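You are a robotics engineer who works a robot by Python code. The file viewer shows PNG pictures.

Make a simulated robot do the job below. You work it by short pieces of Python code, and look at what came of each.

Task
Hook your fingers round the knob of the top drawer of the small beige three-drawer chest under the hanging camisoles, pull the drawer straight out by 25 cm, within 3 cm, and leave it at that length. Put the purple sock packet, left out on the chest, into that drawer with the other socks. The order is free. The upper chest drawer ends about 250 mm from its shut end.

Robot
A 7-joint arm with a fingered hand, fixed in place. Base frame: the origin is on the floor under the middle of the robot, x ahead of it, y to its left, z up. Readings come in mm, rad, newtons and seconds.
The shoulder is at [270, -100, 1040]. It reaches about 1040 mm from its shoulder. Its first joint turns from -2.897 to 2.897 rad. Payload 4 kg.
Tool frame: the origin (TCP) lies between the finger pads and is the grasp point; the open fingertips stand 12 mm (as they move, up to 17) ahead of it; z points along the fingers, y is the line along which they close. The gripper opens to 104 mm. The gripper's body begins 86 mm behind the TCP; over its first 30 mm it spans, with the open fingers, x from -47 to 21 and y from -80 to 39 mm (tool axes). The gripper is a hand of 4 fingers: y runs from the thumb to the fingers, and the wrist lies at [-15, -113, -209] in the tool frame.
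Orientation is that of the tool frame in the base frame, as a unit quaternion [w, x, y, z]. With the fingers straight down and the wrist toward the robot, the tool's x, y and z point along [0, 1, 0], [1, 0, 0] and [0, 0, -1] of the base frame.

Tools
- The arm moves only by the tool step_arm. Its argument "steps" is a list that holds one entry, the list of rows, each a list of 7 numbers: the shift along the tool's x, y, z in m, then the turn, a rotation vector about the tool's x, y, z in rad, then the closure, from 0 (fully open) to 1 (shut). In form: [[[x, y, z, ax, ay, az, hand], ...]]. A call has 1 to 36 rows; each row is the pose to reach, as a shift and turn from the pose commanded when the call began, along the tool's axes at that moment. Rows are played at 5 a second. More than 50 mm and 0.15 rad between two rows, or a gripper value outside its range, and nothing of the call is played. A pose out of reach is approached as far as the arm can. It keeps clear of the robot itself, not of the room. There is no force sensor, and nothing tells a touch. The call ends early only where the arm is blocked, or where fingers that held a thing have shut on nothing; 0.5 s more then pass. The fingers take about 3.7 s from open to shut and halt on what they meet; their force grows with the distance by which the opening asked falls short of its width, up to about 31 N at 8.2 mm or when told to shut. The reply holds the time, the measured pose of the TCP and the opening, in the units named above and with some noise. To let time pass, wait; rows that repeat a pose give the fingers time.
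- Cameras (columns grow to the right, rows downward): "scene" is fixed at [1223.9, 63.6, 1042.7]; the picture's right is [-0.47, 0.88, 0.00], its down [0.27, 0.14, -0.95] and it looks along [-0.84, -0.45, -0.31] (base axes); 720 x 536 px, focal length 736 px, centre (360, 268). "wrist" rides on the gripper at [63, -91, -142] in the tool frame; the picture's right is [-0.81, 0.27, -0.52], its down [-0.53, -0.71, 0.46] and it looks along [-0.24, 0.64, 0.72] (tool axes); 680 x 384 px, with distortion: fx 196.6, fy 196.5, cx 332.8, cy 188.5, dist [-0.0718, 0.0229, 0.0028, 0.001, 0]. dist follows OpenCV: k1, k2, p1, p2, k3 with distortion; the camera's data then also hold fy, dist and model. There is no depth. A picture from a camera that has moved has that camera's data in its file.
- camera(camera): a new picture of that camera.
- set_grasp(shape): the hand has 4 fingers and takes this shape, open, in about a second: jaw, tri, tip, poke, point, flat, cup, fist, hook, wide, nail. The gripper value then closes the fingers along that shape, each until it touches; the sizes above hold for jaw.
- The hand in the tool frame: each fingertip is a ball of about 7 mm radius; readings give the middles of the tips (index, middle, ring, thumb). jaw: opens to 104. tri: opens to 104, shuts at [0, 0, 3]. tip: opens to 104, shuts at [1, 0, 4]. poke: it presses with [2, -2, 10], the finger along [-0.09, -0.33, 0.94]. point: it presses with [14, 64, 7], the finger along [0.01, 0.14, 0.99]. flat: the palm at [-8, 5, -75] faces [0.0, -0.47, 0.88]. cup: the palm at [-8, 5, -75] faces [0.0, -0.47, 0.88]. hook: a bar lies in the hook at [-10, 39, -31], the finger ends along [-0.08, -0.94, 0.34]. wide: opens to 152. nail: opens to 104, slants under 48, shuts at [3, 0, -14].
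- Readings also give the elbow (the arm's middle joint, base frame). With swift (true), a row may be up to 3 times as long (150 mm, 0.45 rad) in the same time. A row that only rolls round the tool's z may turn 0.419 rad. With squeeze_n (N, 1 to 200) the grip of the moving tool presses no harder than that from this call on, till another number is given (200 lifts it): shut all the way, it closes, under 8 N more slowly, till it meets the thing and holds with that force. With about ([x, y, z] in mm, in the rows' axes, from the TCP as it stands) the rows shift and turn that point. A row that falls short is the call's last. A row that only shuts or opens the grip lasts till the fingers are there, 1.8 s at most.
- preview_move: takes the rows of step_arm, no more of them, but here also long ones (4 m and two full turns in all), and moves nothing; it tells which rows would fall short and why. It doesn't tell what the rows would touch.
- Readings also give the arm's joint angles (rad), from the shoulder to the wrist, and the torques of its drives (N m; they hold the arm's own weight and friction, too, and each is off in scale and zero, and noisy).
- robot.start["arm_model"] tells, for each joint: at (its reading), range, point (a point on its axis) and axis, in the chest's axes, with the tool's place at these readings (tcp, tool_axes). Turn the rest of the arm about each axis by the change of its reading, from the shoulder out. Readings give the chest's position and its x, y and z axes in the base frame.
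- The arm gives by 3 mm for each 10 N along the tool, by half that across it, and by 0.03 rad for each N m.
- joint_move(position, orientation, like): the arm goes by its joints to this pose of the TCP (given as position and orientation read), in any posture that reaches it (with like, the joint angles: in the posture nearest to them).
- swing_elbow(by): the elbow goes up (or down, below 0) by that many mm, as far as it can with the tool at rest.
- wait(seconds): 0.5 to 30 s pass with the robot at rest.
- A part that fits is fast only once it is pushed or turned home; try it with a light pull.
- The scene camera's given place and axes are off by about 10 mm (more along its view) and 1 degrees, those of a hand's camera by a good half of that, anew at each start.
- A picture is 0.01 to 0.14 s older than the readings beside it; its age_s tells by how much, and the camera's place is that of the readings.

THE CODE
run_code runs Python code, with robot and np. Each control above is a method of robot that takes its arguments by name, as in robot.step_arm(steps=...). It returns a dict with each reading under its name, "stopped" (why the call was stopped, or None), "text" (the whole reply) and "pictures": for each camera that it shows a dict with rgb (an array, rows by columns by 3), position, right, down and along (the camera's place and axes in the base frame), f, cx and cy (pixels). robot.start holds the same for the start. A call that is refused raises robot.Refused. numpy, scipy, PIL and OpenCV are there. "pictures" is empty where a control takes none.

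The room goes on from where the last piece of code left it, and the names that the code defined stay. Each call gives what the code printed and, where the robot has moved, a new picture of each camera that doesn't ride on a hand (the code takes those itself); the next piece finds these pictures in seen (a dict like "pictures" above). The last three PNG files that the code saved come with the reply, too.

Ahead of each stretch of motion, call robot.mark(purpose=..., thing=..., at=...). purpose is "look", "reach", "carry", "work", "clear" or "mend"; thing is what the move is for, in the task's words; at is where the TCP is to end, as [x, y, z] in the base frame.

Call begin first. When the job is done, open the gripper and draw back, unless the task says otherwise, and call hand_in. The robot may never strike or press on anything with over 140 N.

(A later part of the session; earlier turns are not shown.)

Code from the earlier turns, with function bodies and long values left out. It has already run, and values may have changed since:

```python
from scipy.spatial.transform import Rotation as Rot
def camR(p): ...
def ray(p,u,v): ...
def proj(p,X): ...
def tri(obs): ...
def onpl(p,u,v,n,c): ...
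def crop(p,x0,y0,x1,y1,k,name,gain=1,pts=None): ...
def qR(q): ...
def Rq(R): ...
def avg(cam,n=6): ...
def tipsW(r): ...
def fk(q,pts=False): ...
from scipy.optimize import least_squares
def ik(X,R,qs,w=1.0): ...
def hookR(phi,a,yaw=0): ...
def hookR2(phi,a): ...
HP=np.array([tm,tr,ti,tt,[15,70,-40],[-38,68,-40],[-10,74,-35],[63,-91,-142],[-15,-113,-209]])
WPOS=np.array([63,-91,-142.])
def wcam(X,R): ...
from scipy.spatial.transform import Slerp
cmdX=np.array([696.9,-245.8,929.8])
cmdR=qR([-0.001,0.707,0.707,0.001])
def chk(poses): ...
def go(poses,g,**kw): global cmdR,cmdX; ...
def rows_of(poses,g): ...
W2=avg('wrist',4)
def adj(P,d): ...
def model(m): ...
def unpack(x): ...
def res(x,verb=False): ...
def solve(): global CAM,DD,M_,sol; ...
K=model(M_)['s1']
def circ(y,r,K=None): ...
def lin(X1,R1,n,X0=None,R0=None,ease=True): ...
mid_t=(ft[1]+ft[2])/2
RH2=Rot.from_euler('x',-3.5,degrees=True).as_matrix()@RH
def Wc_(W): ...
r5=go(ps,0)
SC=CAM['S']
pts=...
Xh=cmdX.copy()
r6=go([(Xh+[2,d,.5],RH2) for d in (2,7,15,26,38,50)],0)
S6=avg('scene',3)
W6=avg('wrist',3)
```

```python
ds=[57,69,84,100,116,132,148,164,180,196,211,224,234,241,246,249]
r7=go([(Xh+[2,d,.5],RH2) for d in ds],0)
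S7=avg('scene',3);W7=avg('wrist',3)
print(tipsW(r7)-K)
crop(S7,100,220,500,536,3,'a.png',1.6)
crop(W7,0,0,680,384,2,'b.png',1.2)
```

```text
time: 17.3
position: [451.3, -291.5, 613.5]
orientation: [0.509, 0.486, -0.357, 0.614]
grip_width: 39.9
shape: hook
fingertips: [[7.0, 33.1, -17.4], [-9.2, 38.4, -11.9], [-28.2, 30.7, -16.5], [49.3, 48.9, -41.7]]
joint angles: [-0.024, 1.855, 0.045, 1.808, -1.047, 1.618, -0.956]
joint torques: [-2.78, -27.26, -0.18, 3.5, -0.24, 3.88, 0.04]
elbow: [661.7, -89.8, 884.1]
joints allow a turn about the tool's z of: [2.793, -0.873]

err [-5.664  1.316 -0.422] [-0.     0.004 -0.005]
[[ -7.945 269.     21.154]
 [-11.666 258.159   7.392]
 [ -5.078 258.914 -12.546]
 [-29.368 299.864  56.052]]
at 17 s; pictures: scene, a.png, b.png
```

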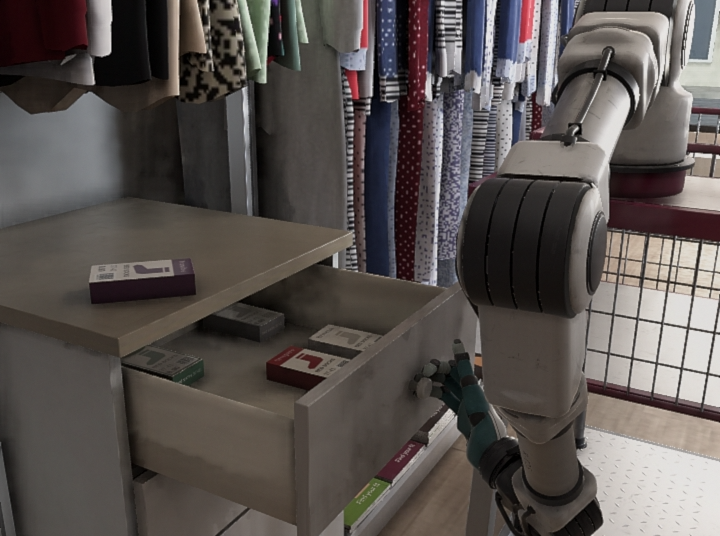

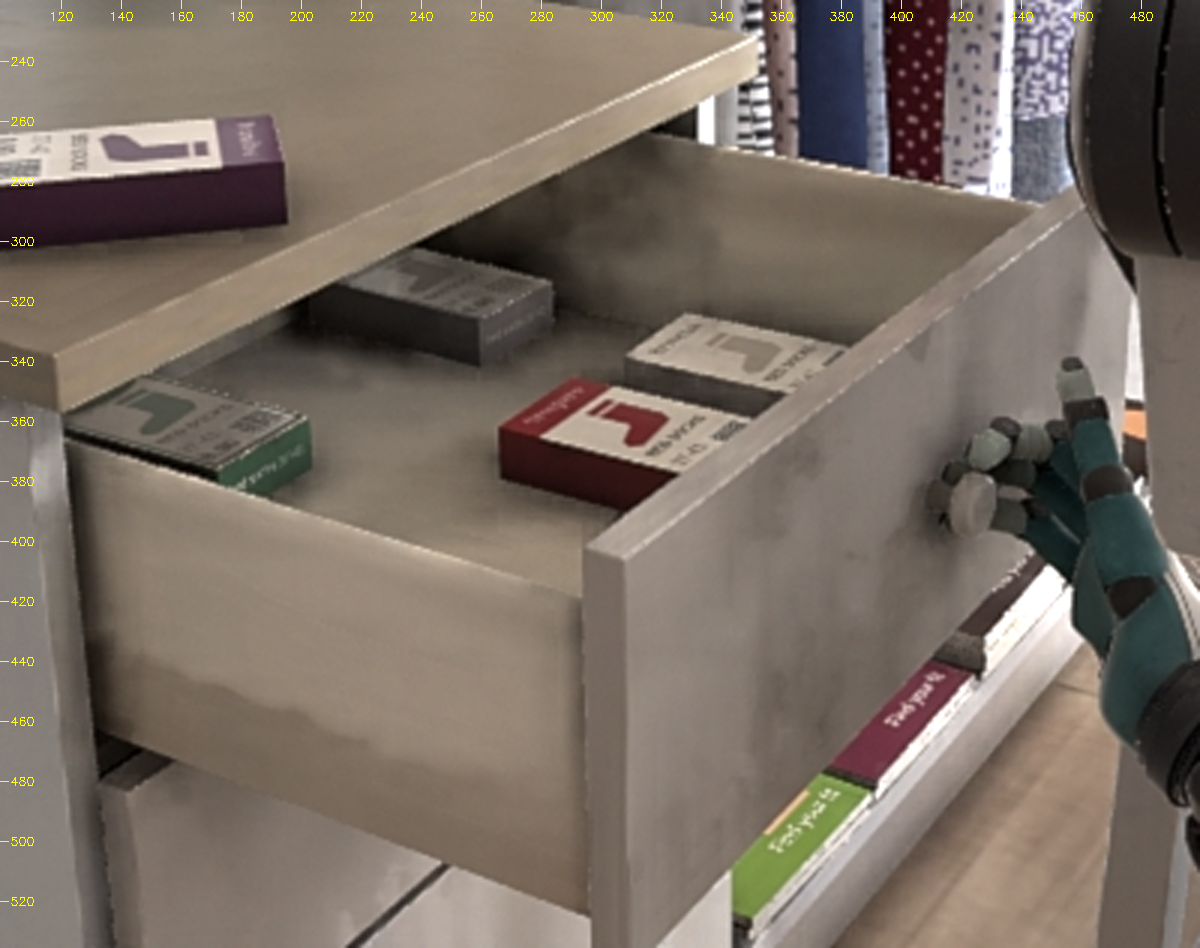

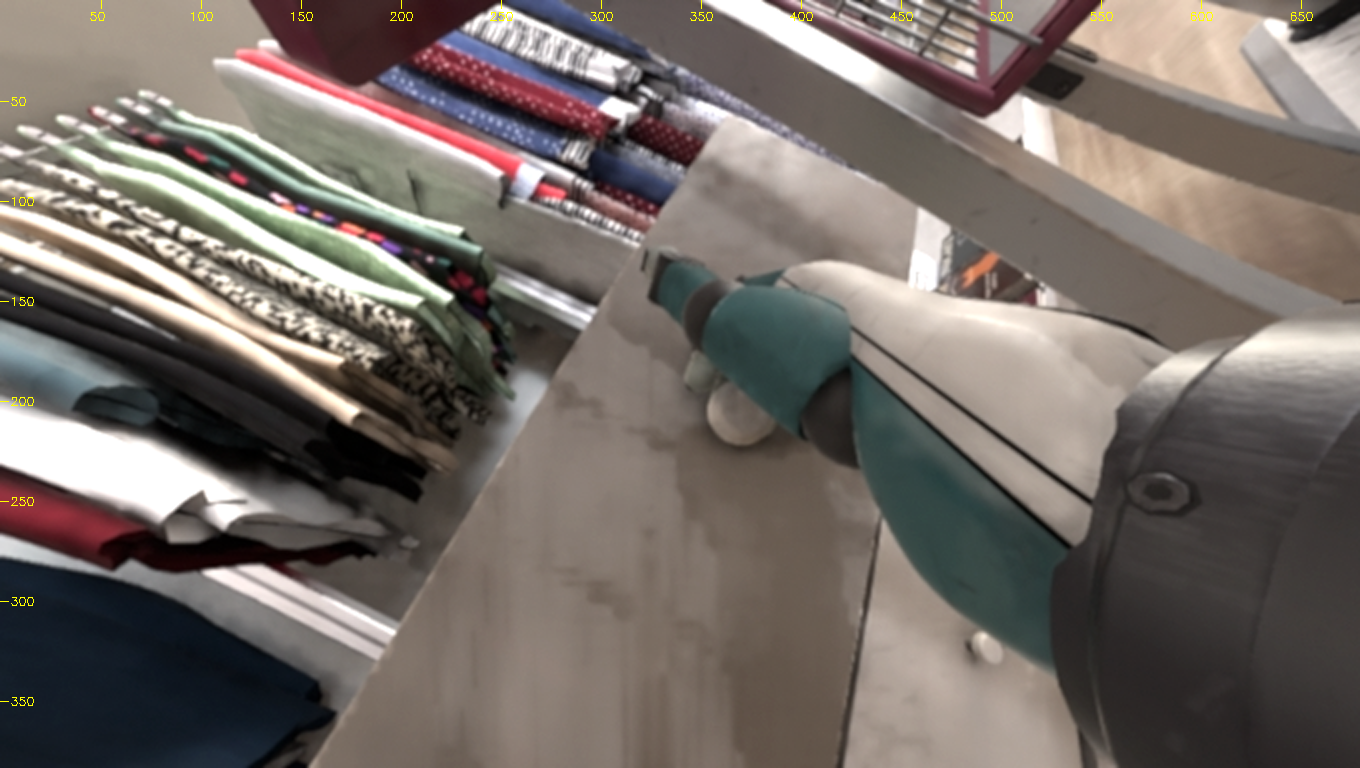

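```python
print('knob head',onpl(SC,423.5,387.5,[1,0,0],423.5)-model(M_)['h1'])
print('front top corner',onpl(SC,307.7,405.7,[1,0,0],669.5),onpl(SC,294.5,402,[1,0,0],669.5))
for xx in (650,660):print('side top',onpl(SC,293,419,[1,0,0],xx),onpl(SC,122,366,[1,0,0],xx),'bot',onpl(SC,296,524,[1,0,0],xx))
for xx in (185,195):print('far side top',onpl(SC,443,288,[1,0,0],xx),onpl(SC,320,264.5,[1,0,0],xx),'floor',onpl(SC,290,323,[1,0,0],xx))
for zf in (520,530,540,550):
    print(zf,'red',[onpl(SC,u,v,[0,0,1],zf+30).round() for u,v in [(266,362),(292,345.5)]],onpl(SC,266.5,379,[0,0,1],zf).round(),
      'green',[onpl(SC,u,v,[0,0,1],zf+30).round() for u,v in [(203,359),(172,378),(150,345)]],'white',[onpl(SC,u,v,[0,0,1],zf+30).round() for u,v in [(308,338),(329,324)]])
W7c=Wc_(W7)
print(tri([(CAM['W3'],94,181),(W7c,178,208),(SC,178,96)]))
print(tri([(CAM['W3'],85,138),(W7c,170,181),(SC,206,52)]))
print(tri([(W7c,57,284),(SC,87,45)]),tri([(W7c,85,271),(SC,111,53)]))
crop(S7,0,0,320,140,4,'a.png',1.8)
crop(W7,0,150,250,384,4,'b.png',1.3)
```

```text
knob head [  0.496 247.405   0.22 ]
front top corner [ 669.5   -302.051  680.855] [ 669.5   -318.173  680.715]
side top [ 650.    -334.156  646.896] [ 650.    -587.373  648.607] bot [ 650.    -333.61   513.564]
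side top [ 660.    -327.185  653.812] [ 660.    -576.015  655.493] bot [ 660.    -326.648  522.79 ]
far side top [ 185.    -358.773  648.194] [ 185.    -592.589  650.035] floor [ 185.    -659.703  525.352]
far side top [ 195.    -354.676  652.011] [ 195.    -586.248  653.835] floor [ 195.    -652.719  530.349]
520 red [array([ 385., -567.,  550.]), array([ 313., -568.,  550.])] [ 384. -568.  520.] green [array([ 425., -659.,  550.]), array([ 499., -655.,  550.]), array([ 427., -770.,  550.])] white [array([ 274., -562.,  550.]), array([ 204., -563.,  550.])]
530 red [array([ 402., -554.,  560.]), array([ 331., -555.,  560.])] [ 400. -556.  530.] green [array([ 442., -645.,  560.]), array([ 514., -641.,  560.]), array([ 443., -753.,  560.])] white [array([ 293., -549.,  560.]), array([ 224., -551.,  560.])]
540 red [array([ 419., -542.,  570.]), array([ 350., -542.,  570.])] [ 416. -544.  540.] green [array([ 458., -630.,  570.]), array([ 529., -626.,  570.]), array([ 460., -736.,  570.])] white [array([ 312., -536.,  570.]), array([ 245., -538.,  570.])]
550 red [array([ 436., -529.,  580.]), array([ 368., -529.,  580.])] [ 432. -532.  550.] green [array([ 474., -615.,  580.]), array([ 543., -612.,  580.]), array([ 476., -719.,  580.])] white [array([ 332., -524.,  580.]), array([ 266., -525.,  580.])]
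(array([ 480.881, -626.49 ,  956.627]), [np.float64(5.258437082533872), np.float64(2.314206084723495), np.float64(3.953623273270246)])
(array([ 433.515, -616.007, 1011.983]), [np.float64(5.6982220965375925), np.float64(1.7738353223549985), np.float64(4.042709060978065)])
(array([ 669.403, -581.468, 1016.941]), [np.float64(13.422154579296341), np.float64(13.422154579296048)]) (array([ 639.926, -583.221, 1004.906]), [np.float64(17.65212861227497), np.float64(17.652128612274957)])
at 17 s; pictures: a.png, b.png
```

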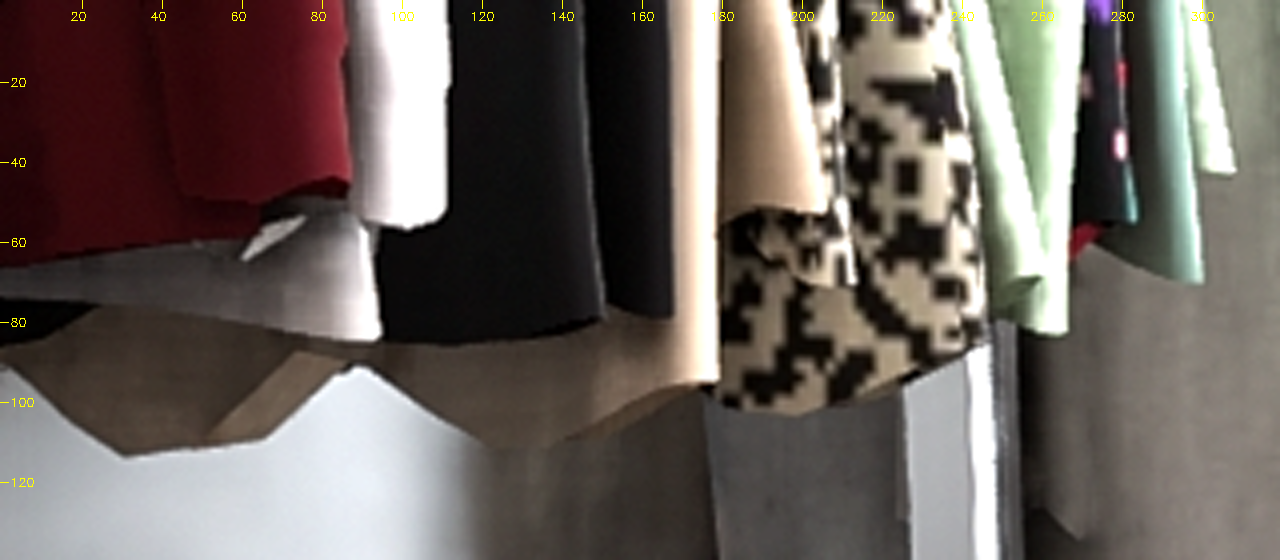

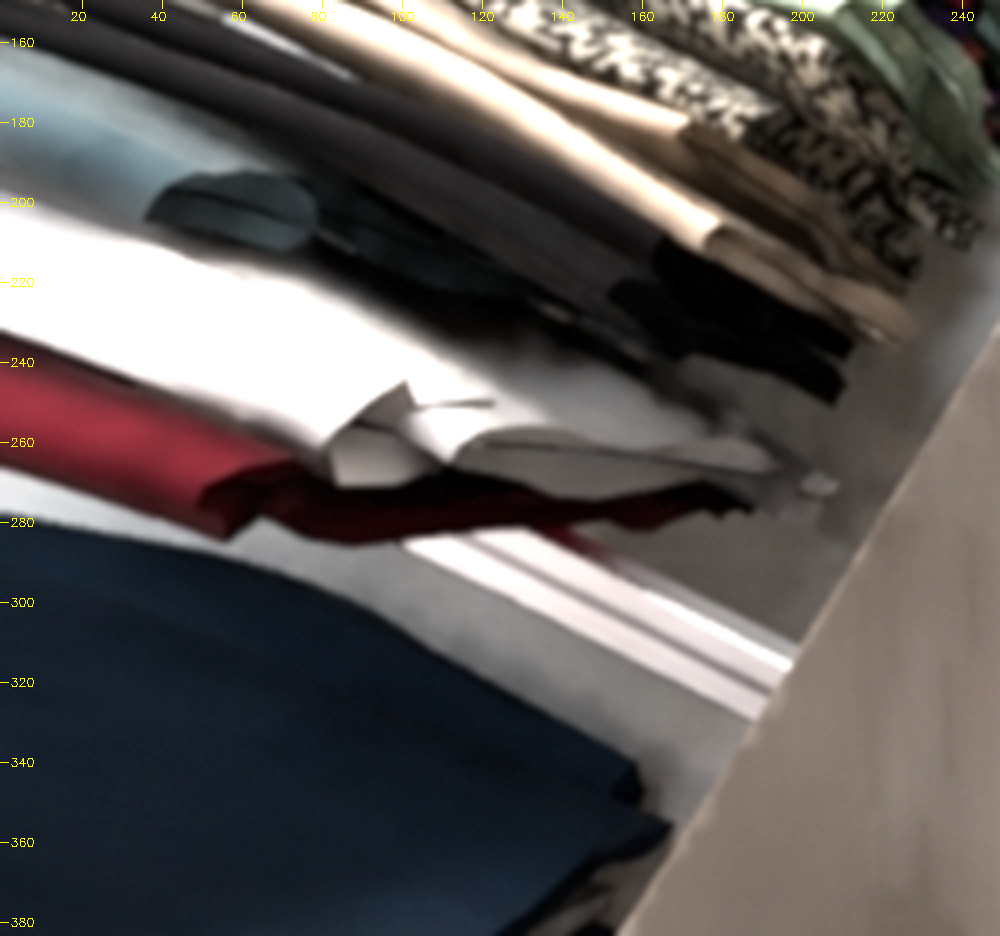

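```python
S6s=dict(SC);S6s['position']=SC['position']+[0,200.5,0]
print('red corner',tri([(S6s,167,336),(SC,266,362)]))
for s_,ws in (((111,53),[(83,270),(100,245),(82,258)]),((87,46),[(56,284),(50,272),(72,264)]),((94,84),[(112,265),(120,256)]),((150,79),[(152,223)]),((167,79),[(164,210)])):
    for w_ in ws: print(s_,w_,tri([(W7c,*w_),(SC,*s_)]))
from scipy.interpolate import PchipInterpolator,CubicSpline
pa=M_['pa'];Lp=np.array([np.cos(pa),np.sin(pa),0]);ty=np.array([-np.sin(pa),np.cos(pa),0])
tz=np.array([0,0,-1.]);RG0=np.array([np.cross(ty,tz),ty,tz]).T
RG=RG0@Rot.from_euler('y',9,degrees=True).as_matrix()
PC=np.array([M_['px'],M_['py'],M_['zt']])
XG=PC+[0,0,22]-Lp*4
print(RG,XG,XG+RG@[-15,-113,-209],XG+RG@WPOS)
qg,e=ik(XG,RG,np.array([.9,.8,0,1.6,-1,.5,-1]));print(qg,e,fk(qg,True)[2].round())
T0=cmdX+cmdR@mid_t;print(T0)
XM=np.array([520,-450,785.])
un=[(cmdX+np.array(d),RH2) for d in ([-4,-1,-.5],[-11,-1.3,-2],[-18,-1,-3.5],[-23,3,-4.5],[-24,14,-3])]
way=np.array([un[-1][0]+RH2@mid_t,[400,-263,622],[428,-258,690],[462,-305,762],[484,-390,790],XM+RG@mid_t])
L=np.r_[0,np.cumsum(np.linalg.norm(np.diff(way,axis=0),axis=1))];cs=CubicSpline(L/L[-1],way,bc_type='natural')
sl=Slerp([0,1],Rot.from_matrix([RH2,RG]));N=18;p2=[]
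for i in range(1,N+1):
    s=i/N;s=.6*s+.4*(3*s*s-2*s**3);k=np.clip((s-.06)/.94,0,1);R=sl(k).as_matrix();p2.append((cs(s)-R@mid_t,R))
path=un+p2;print(chk(path))
def dbox(P,lo,hi): return np.linalg.norm(np.maximum(np.maximum(np.array(lo)-P,P-np.array(hi)),0),axis=-1)
boxes=dict(front=([177,-319,508],[670,-302,681]),knob=([409,-287,582],[437,-276,610]),plate=([170,-256,828],[372,256,860]),post=([200,-245,300],[335,245,830]),top=([157,-1080,686],[689,-544,711]))
for X,R in path:
    H=X+HP@R.T;print(X.round(),{k:(int(dbox(H[:7],*b).min()),int(dbox(H[7:],*b).min())) for k,b in boxes.items()},H[-1].round())
print(robot.preview_move(steps=[rows_of(path+[(XG+Lp*40+[0,0,35],RG),(XG,RG)],0)])['text'])
```

```text
red corner (array([ 404.   , -552.983,  560.997]), [np.float64(0.1920506255117607), np.float64(0.19205062551194818)])
(111, 53) (83, 270) (array([ 639.88 , -581.81 , 1006.215]), [np.float64(16.03790939702491), np.float64(16.03790939702515)])
(111, 53) (100, 245) (array([ 607.407, -601.28 , 1017.067]), [np.float64(0.025025734825860343), np.float64(0.02502573482570155)])
(111, 53) (82, 258) (array([ 629.52 , -582.806, 1014.117]), [np.float64(5.352795668431239), np.float64(5.352795668431244)])
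(87, 46) (56, 284) (array([ 669.713, -580.528, 1016.545]), [np.float64(12.65808146911534), np.float64(12.658081469115219)])
(87, 46) (50, 272) (array([ 662.007, -577.584, 1025.301]), [np.float64(0.9270768018765471), np.float64(0.9270768018766682)])
(87, 46) (72, 264) (array([ 647.604, -594.592, 1024.381]), [np.float64(1.4776242124005408), np.float64(1.4776242124005177)])
(94, 84) (112, 265) (array([ 629.074, -613.129,  980.798]), [np.float64(3.864374981297966), np.float64(3.8643749812982358)])
(94, 84) (120, 256) (array([ 615.04 , -623.827,  983.518]), [np.float64(1.3378835985103417), np.float64(1.3378835985100492)])
(150, 79) (152, 223) (array([ 531.32 , -622.422,  981.835]), [np.float64(2.6068151201240704), np.float64(2.6068151201238074)])
(167, 79) (164, 210) (array([ 496.288, -625.759,  981.079]), [np.float64(0.9323575063070284), np.float64(0.9323575063068076)])
[[ 0.708 -0.698  0.112]
 [-0.689 -0.717 -0.109]
 [ 0.156  0.    -0.988]] [ 562.127 -637.226  732.601] [ 606.911 -523.118  936.681] [ 654.274 -599.934  882.708]
[ 0.307  1.136 -0.819  1.836 -2.852 -0.242 -1.716] 0.031726671333845824 [[ 270.  -99.  896.]
 [ 270.  -99. 1040.]
 [ 380. -134. 1093.]
 [ 639. -247. 1193.]
 [ 652. -348. 1118.]
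 [ 607. -523.  937.]
 [ 584. -559.  882.]]
[ 421.11  -293.616  593.799]
(np.float64(22.600054215190234), 0.12360298304439593)
[ 453. -294.  613.] {'front': (3, 179), 'knob': (7, 169), 'plate': (177, 239), 'post': (46, 171), 'top': (260, 424)} [513. -77. 536.]
[ 446. -294.  612.] {'front': (3, 178), 'knob': (6, 166), 'plate': (177, 236), 'post': (40, 164), 'top': (260, 424)} [506. -77. 534.]
[ 439. -294.  610.] {'front': (3, 179), 'knob': (7, 163), 'plate': (179, 234), 'post': (35, 157), 'top': (261, 425)} [499. -77. 533.]
[ 434. -290.  609.] {'front': (7, 183), 'knob': (11, 165), 'plate': (179, 232), 'post': (28, 152), 'top': (265, 429)} [494. -73. 532.]
[ 433. -279.  611.] {'front': (18, 194), 'knob': (12, 176), 'plate': (178, 230), 'post': (22, 151), 'top': (275, 440)} [493. -62. 533.]
[ 433. -272.  623.] {'front': (25, 201), 'knob': (11, 184), 'plate': (166, 220), 'post': (20, 152), 'top': (278, 445)} [494. -55. 545.]
[ 435. -265.  636.] {'front': (33, 207), 'knob': (12, 194), 'plate': (151, 206), 'post': (21, 153), 'top': (282, 450)} [493. -45. 565.]
[ 440. -260.  651.] {'front': (39, 212), 'knob': (20, 206), 'plate': (131, 186), 'post': (23, 154), 'top': (284, 454)} [490. -34. 594.]
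[ 447. -257.  667.] {'front': (41, 215), 'knob': (36, 220), 'plate': (111, 169), 'post': (30, 155), 'top': (285, 454)} [490. -26. 628.]
[ 457. -257.  685.] {'front': (41, 217), 'knob': (54, 235), 'plate': (92, 157), 'post': (40, 158), 'top': (283, 452)} [493. -22. 666.]
[ 468. -260.  703.] {'front': (41, 221), 'knob': (73, 252), 'plate': (77, 152), 'post': (49, 162), 'top': (279, 446)} [498. -24. 706.]
[ 478. -267.  722.] {'front': (43, 224), 'knob': (93, 268), 'plate': (71, 153), 'post': (58, 167), 'top': (271, 438)} [503. -32. 747.]
[ 488. -278.  739.] {'front': (50, 228), 'knob': (112, 284), 'plate': (69, 141), 'post': (69, 173), 'top': (261, 428)} [508. -46. 788.]
[ 496. -292.  754.] {'front': (61, 232), 'knob': (131, 300), 'plate': (76, 142), 'post': (82, 179), 'top': (248, 414)} [514. -66. 826.]
[ 505. -309.  767.] {'front': (75, 236), 'knob': (148, 315), 'plate': (84, 149), 'post': (98, 188), 'top': (233, 398)} [521. -91. 861.]
[ 512. -328.  775.] {'front': (86, 238), 'knob': (164, 328), 'plate': (94, 159), 'post': (117, 203), 'top': (216, 379)} [ 529. -121.  891.]
[ 518. -349.  780.] {'front': (98, 241), 'knob': (178, 339), 'plate': (111, 174), 'post': (138, 219), 'top': (198, 359)} [ 537. -154.  916.]
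[ 523. -369.  783.] {'front': (110, 245), 'knob': (192, 350), 'plate': (132, 188), 'post': (160, 234), 'top': (179, 338)} [ 544. -188.  936.]
[ 525. -389.  784.] {'front': (124, 250), 'knob': (205, 359), 'plate': (153, 200), 'post': (181, 247), 'top': (161, 318)} [ 550. -222.  953.]
[ 525. -407.  785.] {'front': (138, 254), 'knob': (218, 368), 'plate': (173, 211), 'post': (200, 258), 'top': (145, 300)} [ 555. -255.  966.]
[ 523. -423.  785.] {'front': (151, 259), 'knob': (229, 376), 'plate': (192, 221), 'post': (217, 269), 'top': (131, 284)} [ 559. -285.  976.]
[ 522. -438.  785.] {'front': (163, 265), 'knob': (240, 383), 'plate': (209, 233), 'post': (233, 282), 'top': (119, 270)} [ 562. -312.  983.]
[ 520. -450.  785.] {'front': (174, 270), 'knob': (249, 390), 'plate': (223, 245), 'post': (247, 293), 'top': (110, 259)} [ 565. -336.  989.]
would fall short: row 15, 16, 17, 18, 19, 20, 21, 22, 23, 24 (row 15: joint 4 at its end (1 is at the shoulder); short by 6.0 mm and 0.035 rad; another posture of the arm reaches the last pose)
fingertips at the last pose, as now bent (base frame): [[540.0, -664.0, 753.0], [525.0, -656.0, 744.0], [516.0, -638.0, 746.0], [556.0, -700.0, 784.0]]
at 17 s; pictures: scene
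```

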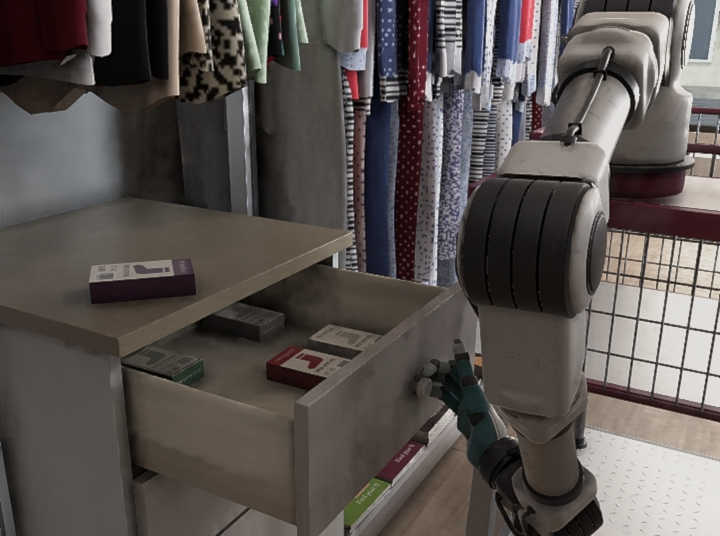

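```python
XM=np.array([535,-490,785.])
way=np.array([un[-1][0]+RH2@mid_t,[408,-263,612],[470,-260,672],[530,-300,742],[535,-395,785],XM+RG@mid_t])
L=np.r_[0,np.cumsum(np.linalg.norm(np.diff(way,axis=0),axis=1))];cs=CubicSpline(L/L[-1],way,bc_type='natural')
N=19;p2=[]
for i in range(1,N+1):
    s=i/N;s=.6*s+.4*(3*s*s-2*s**3);k=np.clip((s-.06)/.94,0,1);R=sl(k).as_matrix();p2.append((cs(s)-R@mid_t,R))
path=un+p2;print(chk(path))
Rturn=Rot.from_euler('z',np.pi/2-pa).as_matrix();RP=Rturn@RG;XP=np.array([530,-440,553.])
q=np.array(r7['joint angles'])
ext=[(XG+Lp*40+[0,0,35],RG),(XG,RG),(XG+[-5,15,20],RG),(XP+[0,0,195],RP),(XP,RP)]
for X,R in path+ext:
    q,e=ik(X,R,q)
    H=X+HP@R.T;print(X.round(),[(int(dbox(H[:7],*b).min()),int(dbox(H[7:],*b).min())) for k,b in boxes.items()],H[-1].round(),q.round(2),round(e))
print(robot.preview_move(steps=[rows_of(path+ext,0)])['text'])
print(proj(wcam(XM,RG),[PC,[530,-440,531],[650,-330,531],[650,-540,531],[404,-420,561]]))
```

```text
(np.float64(26.60084931379261), 0.11728482802742388)
[ 453. -294.  613.] [(3, 179), (7, 169), (177, 239), (46, 171), (260, 424)] [513. -77. 536.] [-0.06  1.86  0.02  1.8  -1.03  1.58 -0.98] 0
[ 446. -294.  612.] [(3, 178), (6, 166), (177, 236), (40, 164), (260, 424)] [506. -77. 534.] [-0.08  1.86  0.01  1.81 -1.02  1.56 -0.98] 0
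[ 439. -294.  610.] [(3, 179), (7, 163), (179, 234), (35, 157), (261, 425)] [499. -77. 533.] [-0.09  1.87  0.01  1.81 -1.01  1.54 -0.97] 0
[ 434. -290.  609.] [(7, 183), (11, 165), (179, 232), (28, 152), (265, 429)] [494. -73. 532.] [-0.1   1.88  0.01  1.82 -0.99  1.53 -0.96] 0
[ 433. -279.  611.] [(18, 194), (12, 176), (178, 230), (22, 151), (275, 440)] [493. -62. 533.] [-0.14  1.88  0.01  1.82 -0.96  1.52 -0.97] 0
[ 438. -270.  622.] [(28, 203), (7, 187), (167, 223), (25, 156), (281, 447)] [499. -53. 544.] [-0.18  1.85  0.02  1.85 -0.93  1.51 -0.99] 0
[ 446. -261.  634.] [(37, 211), (11, 200), (154, 214), (30, 163), (286, 454)] [504. -42. 561.] [-0.21  1.8   0.02  1.89 -0.91  1.49 -1.02] 0
[ 458. -256.  647.] [(42, 215), (19, 214), (138, 203), (42, 174), (288, 457)] [510. -31. 588.] [-0.25  1.74  0.02  1.95 -0.93  1.44 -1.08] 0
[ 475. -255.  660.] [(43, 215), (30, 227), (126, 197), (58, 184), (287, 456)] [519. -25. 618.] [-0.27  1.66  0.01  2.02 -0.97  1.39 -1.16] 0
[ 494. -258.  674.] [(40, 214), (47, 242), (119, 196), (77, 197), (282, 451)] [532. -24. 650.] [-0.27  1.58  0.01  2.08 -1.02  1.35 -1.24] 0
[ 515. -263.  690.] [(34, 213), (63, 259), (120, 202), (97, 211), (276, 443)] [547. -27. 686.] [-0.25  1.48  0.    2.14 -1.09  1.32 -1.32] 0
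[ 534. -270.  707.] [(34, 213), (82, 278), (124, 213), (115, 225), (268, 434)] [561. -34. 723.] [-0.22  1.38  0.    2.2  -1.16  1.28 -1.42] 0
[ 552. -280.  724.] [(35, 216), (106, 298), (127, 212), (132, 238), (258, 424)] [574. -46. 762.] [-0.18  1.28 -0.    2.26 -1.23  1.24 -1.52] 0
[ 566. -293.  740.] [(45, 219), (130, 317), (138, 214), (148, 249), (245, 411)] [585. -64. 800.] [-0.12  1.17 -0.    2.31 -1.31  1.2  -1.64] 0
[ 575. -311.  753.] [(60, 222), (153, 332), (144, 220), (162, 257), (229, 394)] [592. -88. 836.] [-0.04  1.07 -0.    2.36 -1.4   1.16 -1.76] 0
[ 580. -333.  765.] [(75, 225), (174, 341), (149, 224), (176, 264), (209, 373)] [ 596. -120.  869.] [ 0.05  0.98 -0.01  2.39 -1.48  1.1  -1.9 ] 0
[ 581. -358.  773.] [(92, 230), (194, 350), (160, 229), (191, 271), (187, 351)] [ 598. -155.  897.] [ 0.16  0.89 -0.01  2.41 -1.56  1.05 -2.04] 0
[ 578. -382.  779.] [(112, 237), (211, 359), (174, 233), (206, 277), (166, 330)] [ 597. -192.  921.] [ 0.27  0.82 -0.01  2.42 -1.62  0.98 -2.2 ] 0
[ 573. -406.  783.] [(131, 245), (225, 369), (190, 237), (221, 282), (147, 309)] [ 595. -228.  940.] [ 0.37  0.77 -0.01  2.41 -1.65  0.91 -2.37] 0
[ 565. -427.  785.] [(149, 253), (238, 379), (207, 240), (236, 286), (130, 291)] [ 592. -263.  956.] [ 0.46  0.72 -0.01  2.39 -1.65  0.84 -2.55] 0
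[ 557. -446.  786.] [(166, 261), (250, 388), (223, 245), (251, 292), (115, 275)] [ 588. -296.  968.] [ 0.55  0.7  -0.    2.36 -1.63  0.77 -2.73] 0
[ 549. -463.  786.] [(181, 270), (261, 397), (238, 252), (265, 301), (103, 261)] [ 585. -326.  977.] [ 0.62  0.68 -0.    2.33 -1.58  0.72 -2.91] 0
[ 542. -477.  785.] [(195, 279), (271, 405), (253, 262), (278, 310), (94, 250)] [ 582. -353.  984.] [ 0.59  0.68 -0.11  2.31 -1.57  0.62 -2.99] 9
[ 535. -490.  785.] [(207, 287), (280, 411), (266, 272), (289, 319), (88, 241)] [ 580. -376.  989.] [ 0.26  0.77 -0.56  2.32 -1.57  0.28 -2.99] 23
[ 533. -609.  768.] [(308, 339), (368, 440), (378, 335), (397, 376), (64, 206)] [ 578. -495.  972.] [ 0.23  1.07 -0.9   1.98 -2.62 -0.21 -1.98] 0
[ 562. -637.  733.] [(326, 327), (385, 437), (419, 363), (434, 403), (29, 171)] [ 607. -523.  937.] [ 0.31  1.14 -0.82  1.84 -2.85 -0.24 -1.72] 0
[ 557. -622.  753.] [(316, 334), (377, 443), (400, 354), (419, 395), (49, 191)] [ 602. -508.  957.] [ 0.27  1.09 -0.84  1.9  -2.85 -0.24 -1.73] 0
[ 530. -440.  748.] [(117, 270), (199, 392), (172, 317), (197, 362), (105, 197)] [ 643. -392.  952.] [ 0.02  1.05 -0.83  2.06 -2.85 -0.73 -0.9 ] 0
[ 530. -440.  553.] [(77, 105), (112, 274), (293, 311), (197, 341), (104, 63)] [ 643. -392.  757.] [ 0.2   1.39 -0.55  1.83 -2.85 -0.54 -0.7 ] 0
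would fall short: row 24, 25, 26, 27, 28 (row 24: joint 7 at its end (1 is at the shoulder); short by 13.0 mm and 0.087 rad; another posture of the arm reaches the last pose)
fingertips at the last pose, as now bent (base frame): [[495.0, -445.0, 572.0], [490.0, -428.0, 564.0], [497.0, -410.0, 566.0], [480.0, -482.0, 604.0]]
[[257.299 157.724]
 [294.458 301.987]
 [239.813 431.7  ]
 [209.734 273.875]
 [359.17  281.266]]
at 17 s; pictures: scene
```

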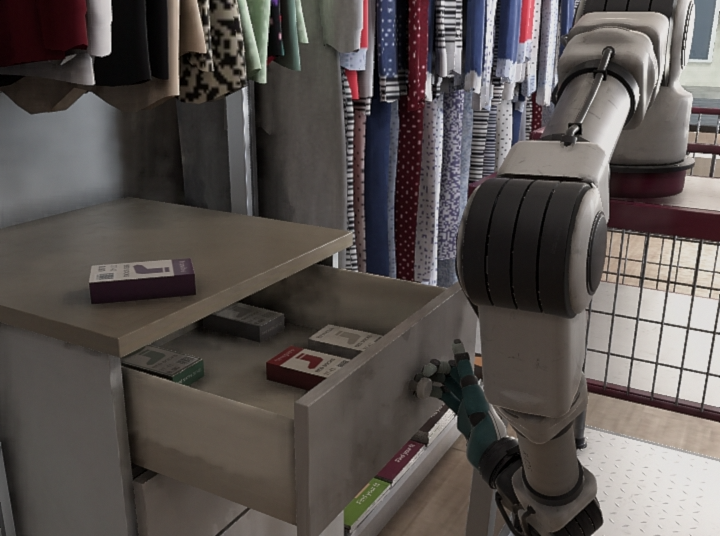

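```python
def ik3(X,R,qs,j3=0):
    idx=[0,1,3,4,5,6]
    def f(v):
        q=np.zeros(7);q[idx]=v;q[2]=j3;x,r=fk(q);return np.r_[x-X,300*Rot.from_matrix(r@R.T).as_rotvec()]
    s=least_squares(f,np.array(qs)[idx],method='lm');q=np.zeros(7);q[idx]=s.x;q[2]=j3;return q
for by,bx in ((9,0),(18,0),(25,0),(32,0),(18,-6),(25,-6)):
    R=RG0@Rot.from_euler('x',bx,degrees=True).as_matrix()@Rot.from_euler('y',by,degrees=True).as_matrix()
    print(by,bx,'wrist',(XG+R@[-15,-113,-209]).round())
    for j3 in (0,-.3):
        qs=[.8,.9,0,1.9,-1.7,.7,-2.8]
        print('  ',j3,'mid',ik3(XM,R,qs,j3)[4:].round(2),'grasp',ik3(XG,R,qs,j3)[4:].round(2),'above',ik3(XP+[0,0,195],Rturn@R,qs,j3)[3:].round(2),'place',ik3(XP,Rturn@R,qs,j3)[4:].round(2))
```

```text
9 0 wrist [ 607. -523.  937.]
   0 mid [-1.45  0.66 -3.24] grasp [-1.37  0.64 -3.55] above [ 2.06 -0.67  0.86 -3.16] place [-0.82  0.7  -2.94]
   -0.3 mid [-1.33  0.48 -3.3 ] grasp [-1.12  0.44 -3.67] above [ 2.06 -0.4   0.76 -3.4 ] place [-0.3   0.54 -3.36]
18 0 wrist [ 584. -501.  927.]
   0 mid [-1.76  0.67 -2.85] grasp [-1.7   0.6  -3.13] above [ 2.11 -0.82  0.84 -2.89] place [-1.    0.71 -2.64]
   -0.3 mid [-1.76  0.49 -2.78] grasp [-1.62  0.39 -3.09] above [ 2.11 -0.57  0.71 -3.12] place [-0.5   0.5  -3.02]
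25 0 wrist [ 568. -485.  916.]
   0 mid [-1.98  0.74 -2.55] grasp [-1.97  0.64 -2.81] above [ 2.14 -0.94  0.85 -2.68] place [-1.12  0.74 -2.43]
   -0.3 mid [-2.04  0.56 -2.42] grasp [-2.    0.44 -2.64] above [ 2.14 -0.7   0.69 -2.89] place [-0.66  0.5  -2.75]
32 0 wrist [ 552. -470.  902.]
   0 mid [-2.15  0.84 -2.3 ] grasp [-2.19  0.72 -2.53] above [ 2.16 -1.05  0.88 -2.48] place [-1.21  0.8  -2.24]
   -0.3 mid [-2.23  0.68 -2.13] grasp [-2.27  0.54 -2.29] above [ 2.16 -0.82  0.7  -2.66] place [-0.79  0.53 -2.51]
18 -6 wrist [ 598. -487.  914.]
   0 mid [-1.72  0.79 -2.85] grasp [-1.72  0.72 -3.1 ] above [ 2.05 -0.79  0.96 -2.93] place [-0.91  0.83 -2.74]
   -0.3 mid [-1.69  0.59 -2.81] grasp [-1.63  0.5  -3.06] above [ 2.05 -0.55  0.82 -3.14] place [-0.46  0.64 -3.07]
25 -6 wrist [ 581. -472.  903.]
   0 mid [-1.91  0.84 -2.59] grasp [-1.95  0.75 -2.82] above [ 2.08 -0.89  0.96 -2.74] place [-1.02  0.85 -2.54]
   -0.3 mid [-1.93  0.65 -2.48] grasp [-1.93  0.54 -2.69] above [ 2.08 -0.66  0.81 -2.94] place [-0.58  0.63 -2.85]
at 17 s; pictures: none, as the robot has not moved
```

```python
RG=RG0@Rot.from_euler('y',27,degrees=True).as_matrix();XG=PC+[0,0,27.5];RP=Rturn@RG;XP=np.array([510,-485,531+27.5])
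XM=np.array([515,-500,790.]);sl=Slerp([0,1],Rot.from_matrix([RH2,RG]))
un=[(cmdX+np.array(d),RH2) for d in ([-4,-1,-.5],[-11,-1.3,-2],[-18,-1,-3.5],[-23,3,-4.5],[-24,15,-3])]
way=np.array([un[-1][0]+RH2@mid_t,[405,-262,612],[465,-257,672],[520,-300,745],[522,-398,790],XM+RG@mid_t])
L=np.r_[0,np.cumsum(np.linalg.norm(np.diff(way,axis=0),axis=1))];cs=CubicSpline(L/L[-1],way,bc_type='natural')
N=18;p2=[]
for i in range(1,N+1):
    s=i/N;s=.6*s+.4*(3*s*s-2*s**3);k=np.clip((s-.06)/.94,0,1);R=sl(k).as_matrix();p2.append((cs(s)-R@mid_t,R))
path=un+p2;print(chk(path))
ext=[(XG+Lp*40+[0,0,35],RG),(XG,RG),(XG+[-5,15,20],RG),(XP+[0,30,195],RP),(XP,RP)]
for X,R in path+ext:
    H=X+HP@R.T;print(X.round(),[(int(dbox(H[:7],*b).min()),int(dbox(H[7:],*b).min())) for k,b in boxes.items()],H[-1].round())
print(robot.preview_move(steps=[rows_of(path+ext,0)])['text'])
print(proj(wcam(XM,RG),[PC,[530,-440,531],[650,-330,531],[650,-540,531],[404,-420,561]]))
```

```text
(np.float64(28.53982327188459), 0.10313960887897441)
[ 453. -294.  613.] [(3, 179), (7, 169), (177, 239), (46, 171), (260, 424)] [513. -77. 536.]
[ 446. -294.  612.] [(3, 178), (6, 166), (177, 236), (40, 164), (260, 424)] [506. -77. 534.]
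[ 439. -294.  610.] [(3, 179), (7, 163), (179, 234), (35, 157), (261, 425)] [499. -77. 533.]
[ 434. -290.  609.] [(7, 183), (11, 165), (179, 232), (28, 152), (265, 429)] [494. -73. 532.]
[ 433. -278.  611.] [(19, 195), (12, 177), (178, 230), (21, 151), (276, 440)] [493. -61. 533.]
[ 437. -268.  623.] [(30, 205), (9, 189), (166, 222), (23, 155), (282, 449)] [497. -51. 546.]
[ 444. -258.  637.] [(39, 214), (13, 203), (150, 211), (29, 161), (288, 457)] [502. -39. 565.]
[ 458. -253.  651.] [(45, 219), (23, 217), (134, 199), (42, 172), (290, 461)] [508. -28. 591.]
[ 477. -253.  667.] [(45, 220), (36, 232), (121, 193), (60, 184), (288, 460)] [519. -23. 621.]
[ 498. -256.  683.] [(41, 219), (53, 247), (115, 194), (81, 197), (283, 455)] [533. -22. 654.]
[ 519. -263.  702.] [(37, 219), (70, 265), (115, 199), (101, 211), (275, 448)] [546. -26. 690.]
[ 537. -272.  721.] [(35, 220), (92, 283), (118, 207), (119, 222), (265, 438)] [557. -35. 728.]
[ 552. -286.  740.] [(42, 223), (117, 301), (121, 202), (134, 230), (252, 427)] [565. -50. 767.]
[ 562. -305.  758.] [(58, 225), (141, 311), (132, 199), (149, 234), (235, 411)] [570. -71. 804.]
[ 568. -328.  772.] [(75, 228), (164, 318), (140, 198), (163, 236), (215, 392)] [ 571. -100.  838.]
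[ 569. -355.  783.] [(94, 233), (186, 323), (150, 196), (178, 236), (192, 371)] [ 569. -132.  869.]
[ 566. -382.  790.] [(115, 239), (207, 329), (165, 194), (195, 237), (170, 350)] [ 563. -167.  894.]
[ 560. -407.  794.] [(135, 247), (224, 335), (182, 192), (211, 236), (150, 330)] [ 556. -202.  915.]
[ 551. -430.  795.] [(154, 255), (238, 342), (200, 189), (227, 235), (131, 311)] [ 547. -235.  932.]
[ 542. -451.  795.] [(171, 262), (250, 350), (217, 187), (242, 234), (116, 295)] [ 539. -267.  945.]
[ 532. -470.  793.] [(186, 270), (261, 357), (234, 188), (257, 237), (103, 281)] [ 530. -296.  955.]
[ 523. -486.  792.] [(200, 278), (271, 365), (249, 193), (271, 242), (93, 269)] [ 522. -321.  963.]
[ 515. -500.  790.] [(212, 286), (281, 372), (263, 201), (283, 248), (86, 260)] [ 516. -344.  969.]
[ 531. -607.  773.] [(303, 301), (363, 391), (372, 267), (390, 309), (60, 217)] [ 532. -450.  953.]
[ 559. -634.  738.] [(322, 284), (379, 382), (410, 296), (425, 335), (25, 182)] [ 561. -478.  918.]
[ 554. -619.  758.] [(312, 294), (372, 390), (391, 287), (409, 328), (45, 202)] [ 556. -463.  938.]
[ 510. -455.  754.] [(123, 253), (199, 376), (172, 276), (190, 322), (107, 220)] [ 623. -347.  933.]
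[ 510. -485.  558.] [(113, 81), (146, 242), (315, 292), (216, 316), (75, 67)] [ 623. -377.  738.]
every row is in reach
fingertips at the last pose, as now bent (base frame): [[475.0, -484.0, 579.0], [470.0, -471.0, 565.0], [477.0, -453.0, 562.0], [460.0, -509.0, 620.0]]
[[261.645 190.771]
 [328.936 328.952]
 [283.587 485.487]
 [245.062 306.26 ]
 [396.631 300.1  ]]
at 17 s; pictures: scene
```

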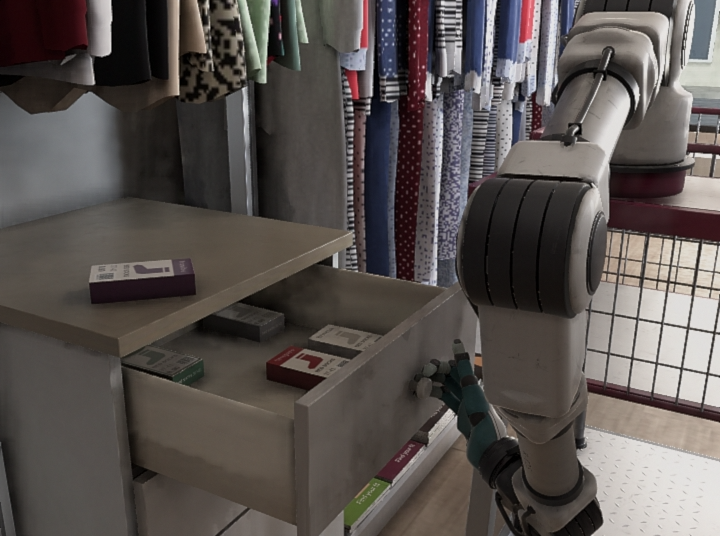

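```python
robot.mark(purpose='clear',thing='knob of the top drawer',at=un[-1][0].round().tolist())
r8=go(un,0);print(tipsW(r8)-K)
if not r8['stopped'] and (tipsW(r8)-K)[2,0]<-19:
    robot.mark(purpose='reach',thing='purple sock packet',at=XG.round().tolist())
    r9=go(path[5:19],0)
    if not r9['stopped']:
        W9=avg('wrist',4)
        r10=robot.set_grasp(shape='jaw');print(r10['text'])
        S10=avg('scene',3);W10=avg('wrist',4)
        crop(W9,0,0,680,384,2,'a.png',1.1,proj(Wc_(W9),[[510,-485,531],[404,-553,561],model(M_)['pA']]))
        crop(W10,0,0,680,384,2,'b.png',1.1)
```

```text
time: 18.8
position: [430.3, -276.3, 613.2]
orientation: [0.508, 0.486, -0.356, 0.615]
grip_width: 39.9
shape: hook
fingertips: [[7.0, 33.1, -17.4], [-9.6, 36.7, -10.1], [-28.2, 30.7, -16.5], [49.3, 48.9, -41.7]]
joint angles: [-0.038, 1.881, 0.079, 1.834, -1.028, 1.614, -0.899]
joint torques: [0.8, -19.48, 0.23, 4.9, 0.82, 1.02, -0.09]
elbow: [661.0, -82.9, 873.1]
joints allow a turn about the tool's z of: [2.618, -0.698]

err [-2.664  1.516  2.278] [-0.001  0.003 -0.002]
[[-28.982 284.086  20.82 ]
 [-30.577 271.821   7.078]
 [-26.06  273.977 -12.868]
 [-50.528 314.915  55.673]]
time: 22.1
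position: [549.7, -429.6, 797.5]
orientation: [0.182, 0.853, -0.378, 0.31]
grip_width: 39.9
shape: hook
fingertips: [[7.0, 33.1, -17.4], [-9.6, 36.7, -10.1], [-28.2, 30.7, -16.5], [49.3, 48.9, -41.7]]
joint angles: [0.536, 0.787, 0.089, 2.522, -1.944, 1.108, -2.063]
joint torques: [0.94, -19.85, 0.13, 0.83, 0.3, 0.91, -0.04]
elbow: [556.5, -262.8, 1311.2]
joints allow a turn about the tool's z of: [3.316, -0.175]

err [-1.562  0.781  2.264] [-0.002  0.004  0.004]
time: 23.0
position: [549.6, -429.7, 797.4]
orientation: [0.182, 0.853, -0.378, 0.31]
grip_width: 96.4
shape: jaw
fingertips: [[6.2, 59.8, 2.9], [-11.3, 57.5, 3.6], [-26.6, 58.0, 0.1], [9.4, -53.6, 4.3]]
joint angles: [0.534, 0.787, 0.089, 2.522, -1.943, 1.11, -2.063]
joint torques: [0.92, -20.66, 0.35, 1.27, 0.21, 0.89, 0.06]
elbow: [552.6, -262.7, 1311.5]
chest position: [271.7, -0.8, 1038.7]
chest axes: [[1.0, 0.0, -0.0017], [0.0, 1.0, 0.0014], [0.0017, -0.0014, 1.0]]
at 23 s; pictures: scene, a.png, b.png
```

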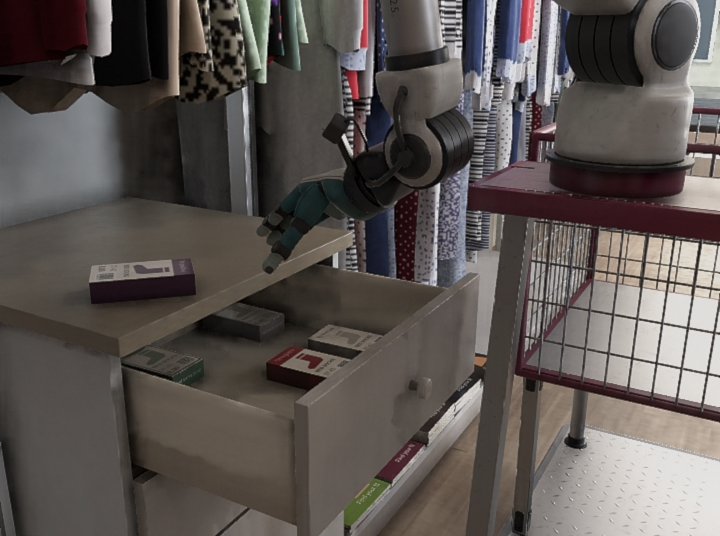

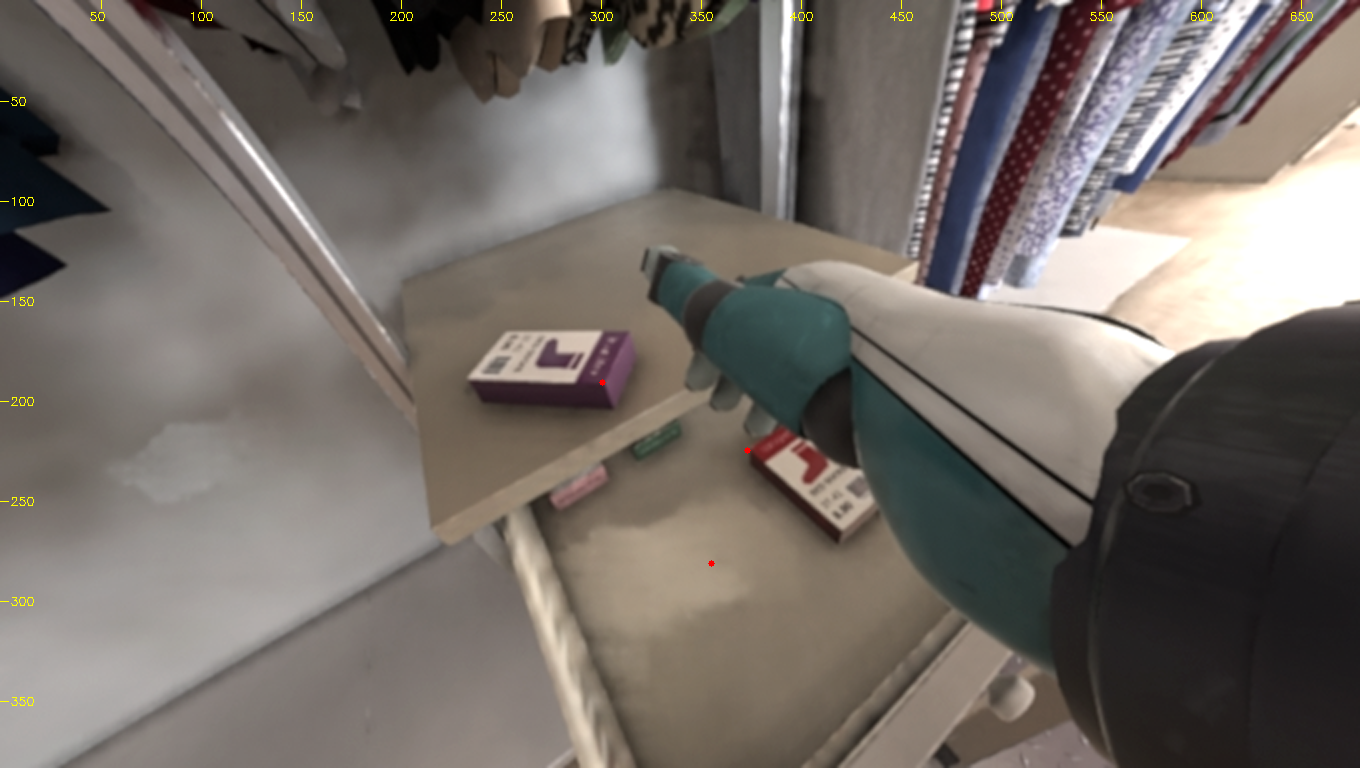

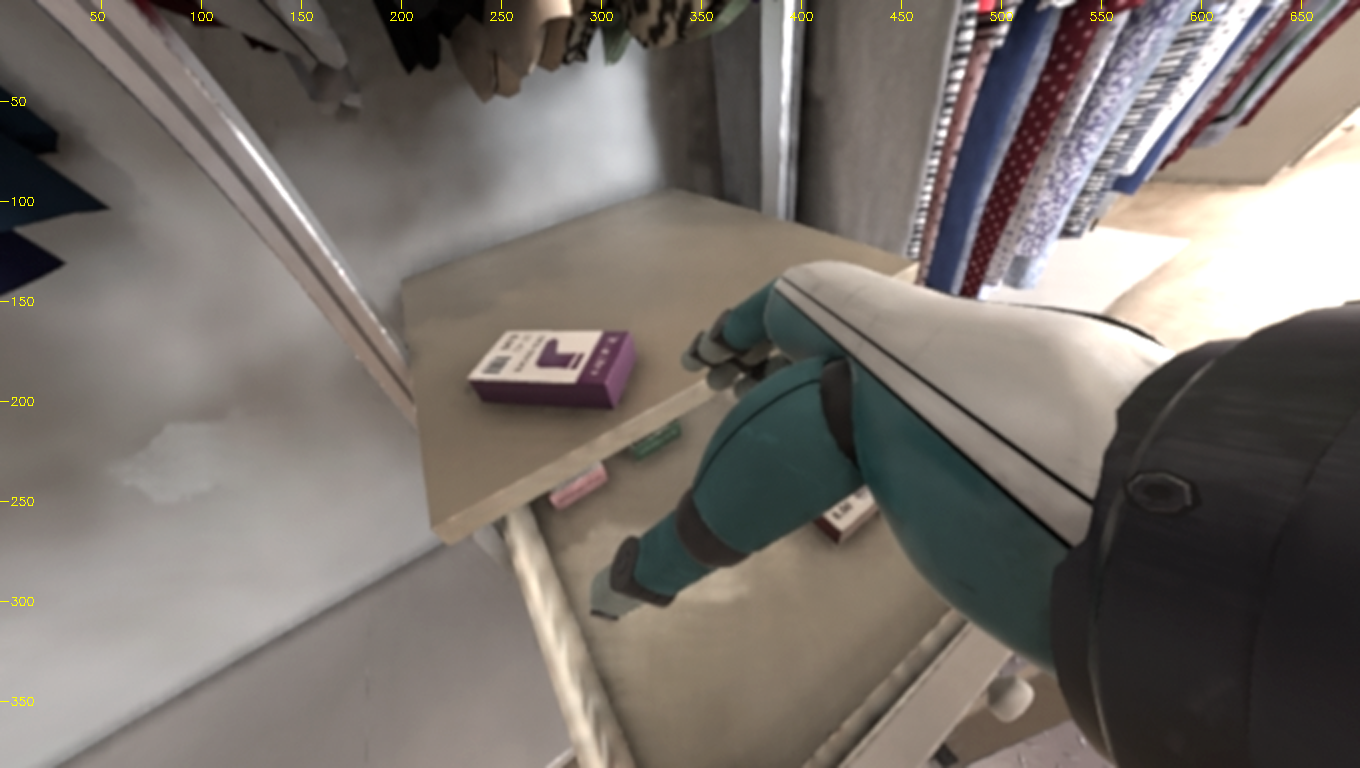

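```python
W9c=Wc_(W9);md=model(M_)
crop(W9,220,150,450,285,6,'a.png',1.1,proj(W9c,[md[k] for k in ('pA','pB','pC','pD','pAb','pBb','pCb')]))
crop(S10,150,330,440,420,5,'b.png',1.6)
print(tri([(W9c,374.5,224),(SC,266,362)]),tri([(W9c,340,217),(SC,203.5,375)]),tri([(W9c,339,210.5),(SC,203,359)]))
way=np.array([cmdX,[533,-515,792],XG+Lp*32+[0,0,36],XG+Lp*10+[0,0,14],XG+[1,0,-1]])
def spl(way,R0,R1,N,k0=0,k1=1):
    way=np.array(way,float);L=np.r_[0,np.cumsum(np.linalg.norm(np.diff(way,axis=0),axis=1))];cs=PchipInterpolator(L/L[-1],way)
    sl=Slerp([0,1],Rot.from_matrix([R0,R1]));o=[]
    for i in range(1,N+1):
        s=i/N;s=.25*s+.75*(3*s*s-2*s**3);o.append((cs(s),sl(np.clip((s-k0)/(k1-k0),0,1)).as_matrix()))
    return o
pg=spl(way,cmdR,RG,14,0,.72);print(chk(pg),np.array([p[0] for p in pg]).round())
print(robot.preview_move(steps=[rows_of(pg+ext[2:],0)])['text'])
```

```text
(array([ 398.785, -555.701,  558.184]), [np.float64(0.9495180661462553), np.float64(0.9495180661463141)]) (array([ 440.019, -646.266,  531.36 ]), [np.float64(0.7910226716343002), np.float64(0.7910226716345172)]) (array([ 440.407, -644.638,  559.045]), [np.float64(0.9371998569000713), np.float64(0.9371998568999985)])
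(np.float64(25.268218597771018), 0.03865509371338705) [[ 549. -437.  795.]
 [ 546. -448.  795.]
 [ 541. -463.  795.]
 [ 537. -481.  794.]
 [ 534. -501.  793.]
 [ 533. -523.  791.]
 [ 533. -548.  789.]
 [ 534. -573.  785.]
 [ 535. -595.  781.]
 [ 536. -611.  775.]
 [ 543. -621.  764.]
 [ 552. -628.  752.]
 [ 557. -632.  743.]
 [ 560. -634.  737.]]
every row is in reach
fingertips at the last pose, as now bent (base frame): [[449.0, -492.0, 560.0], [449.0, -477.0, 552.0], [449.0, -461.0, 548.0], [567.0, -489.0, 560.0]]
at 23 s; pictures: scene, a.png, b.png
```

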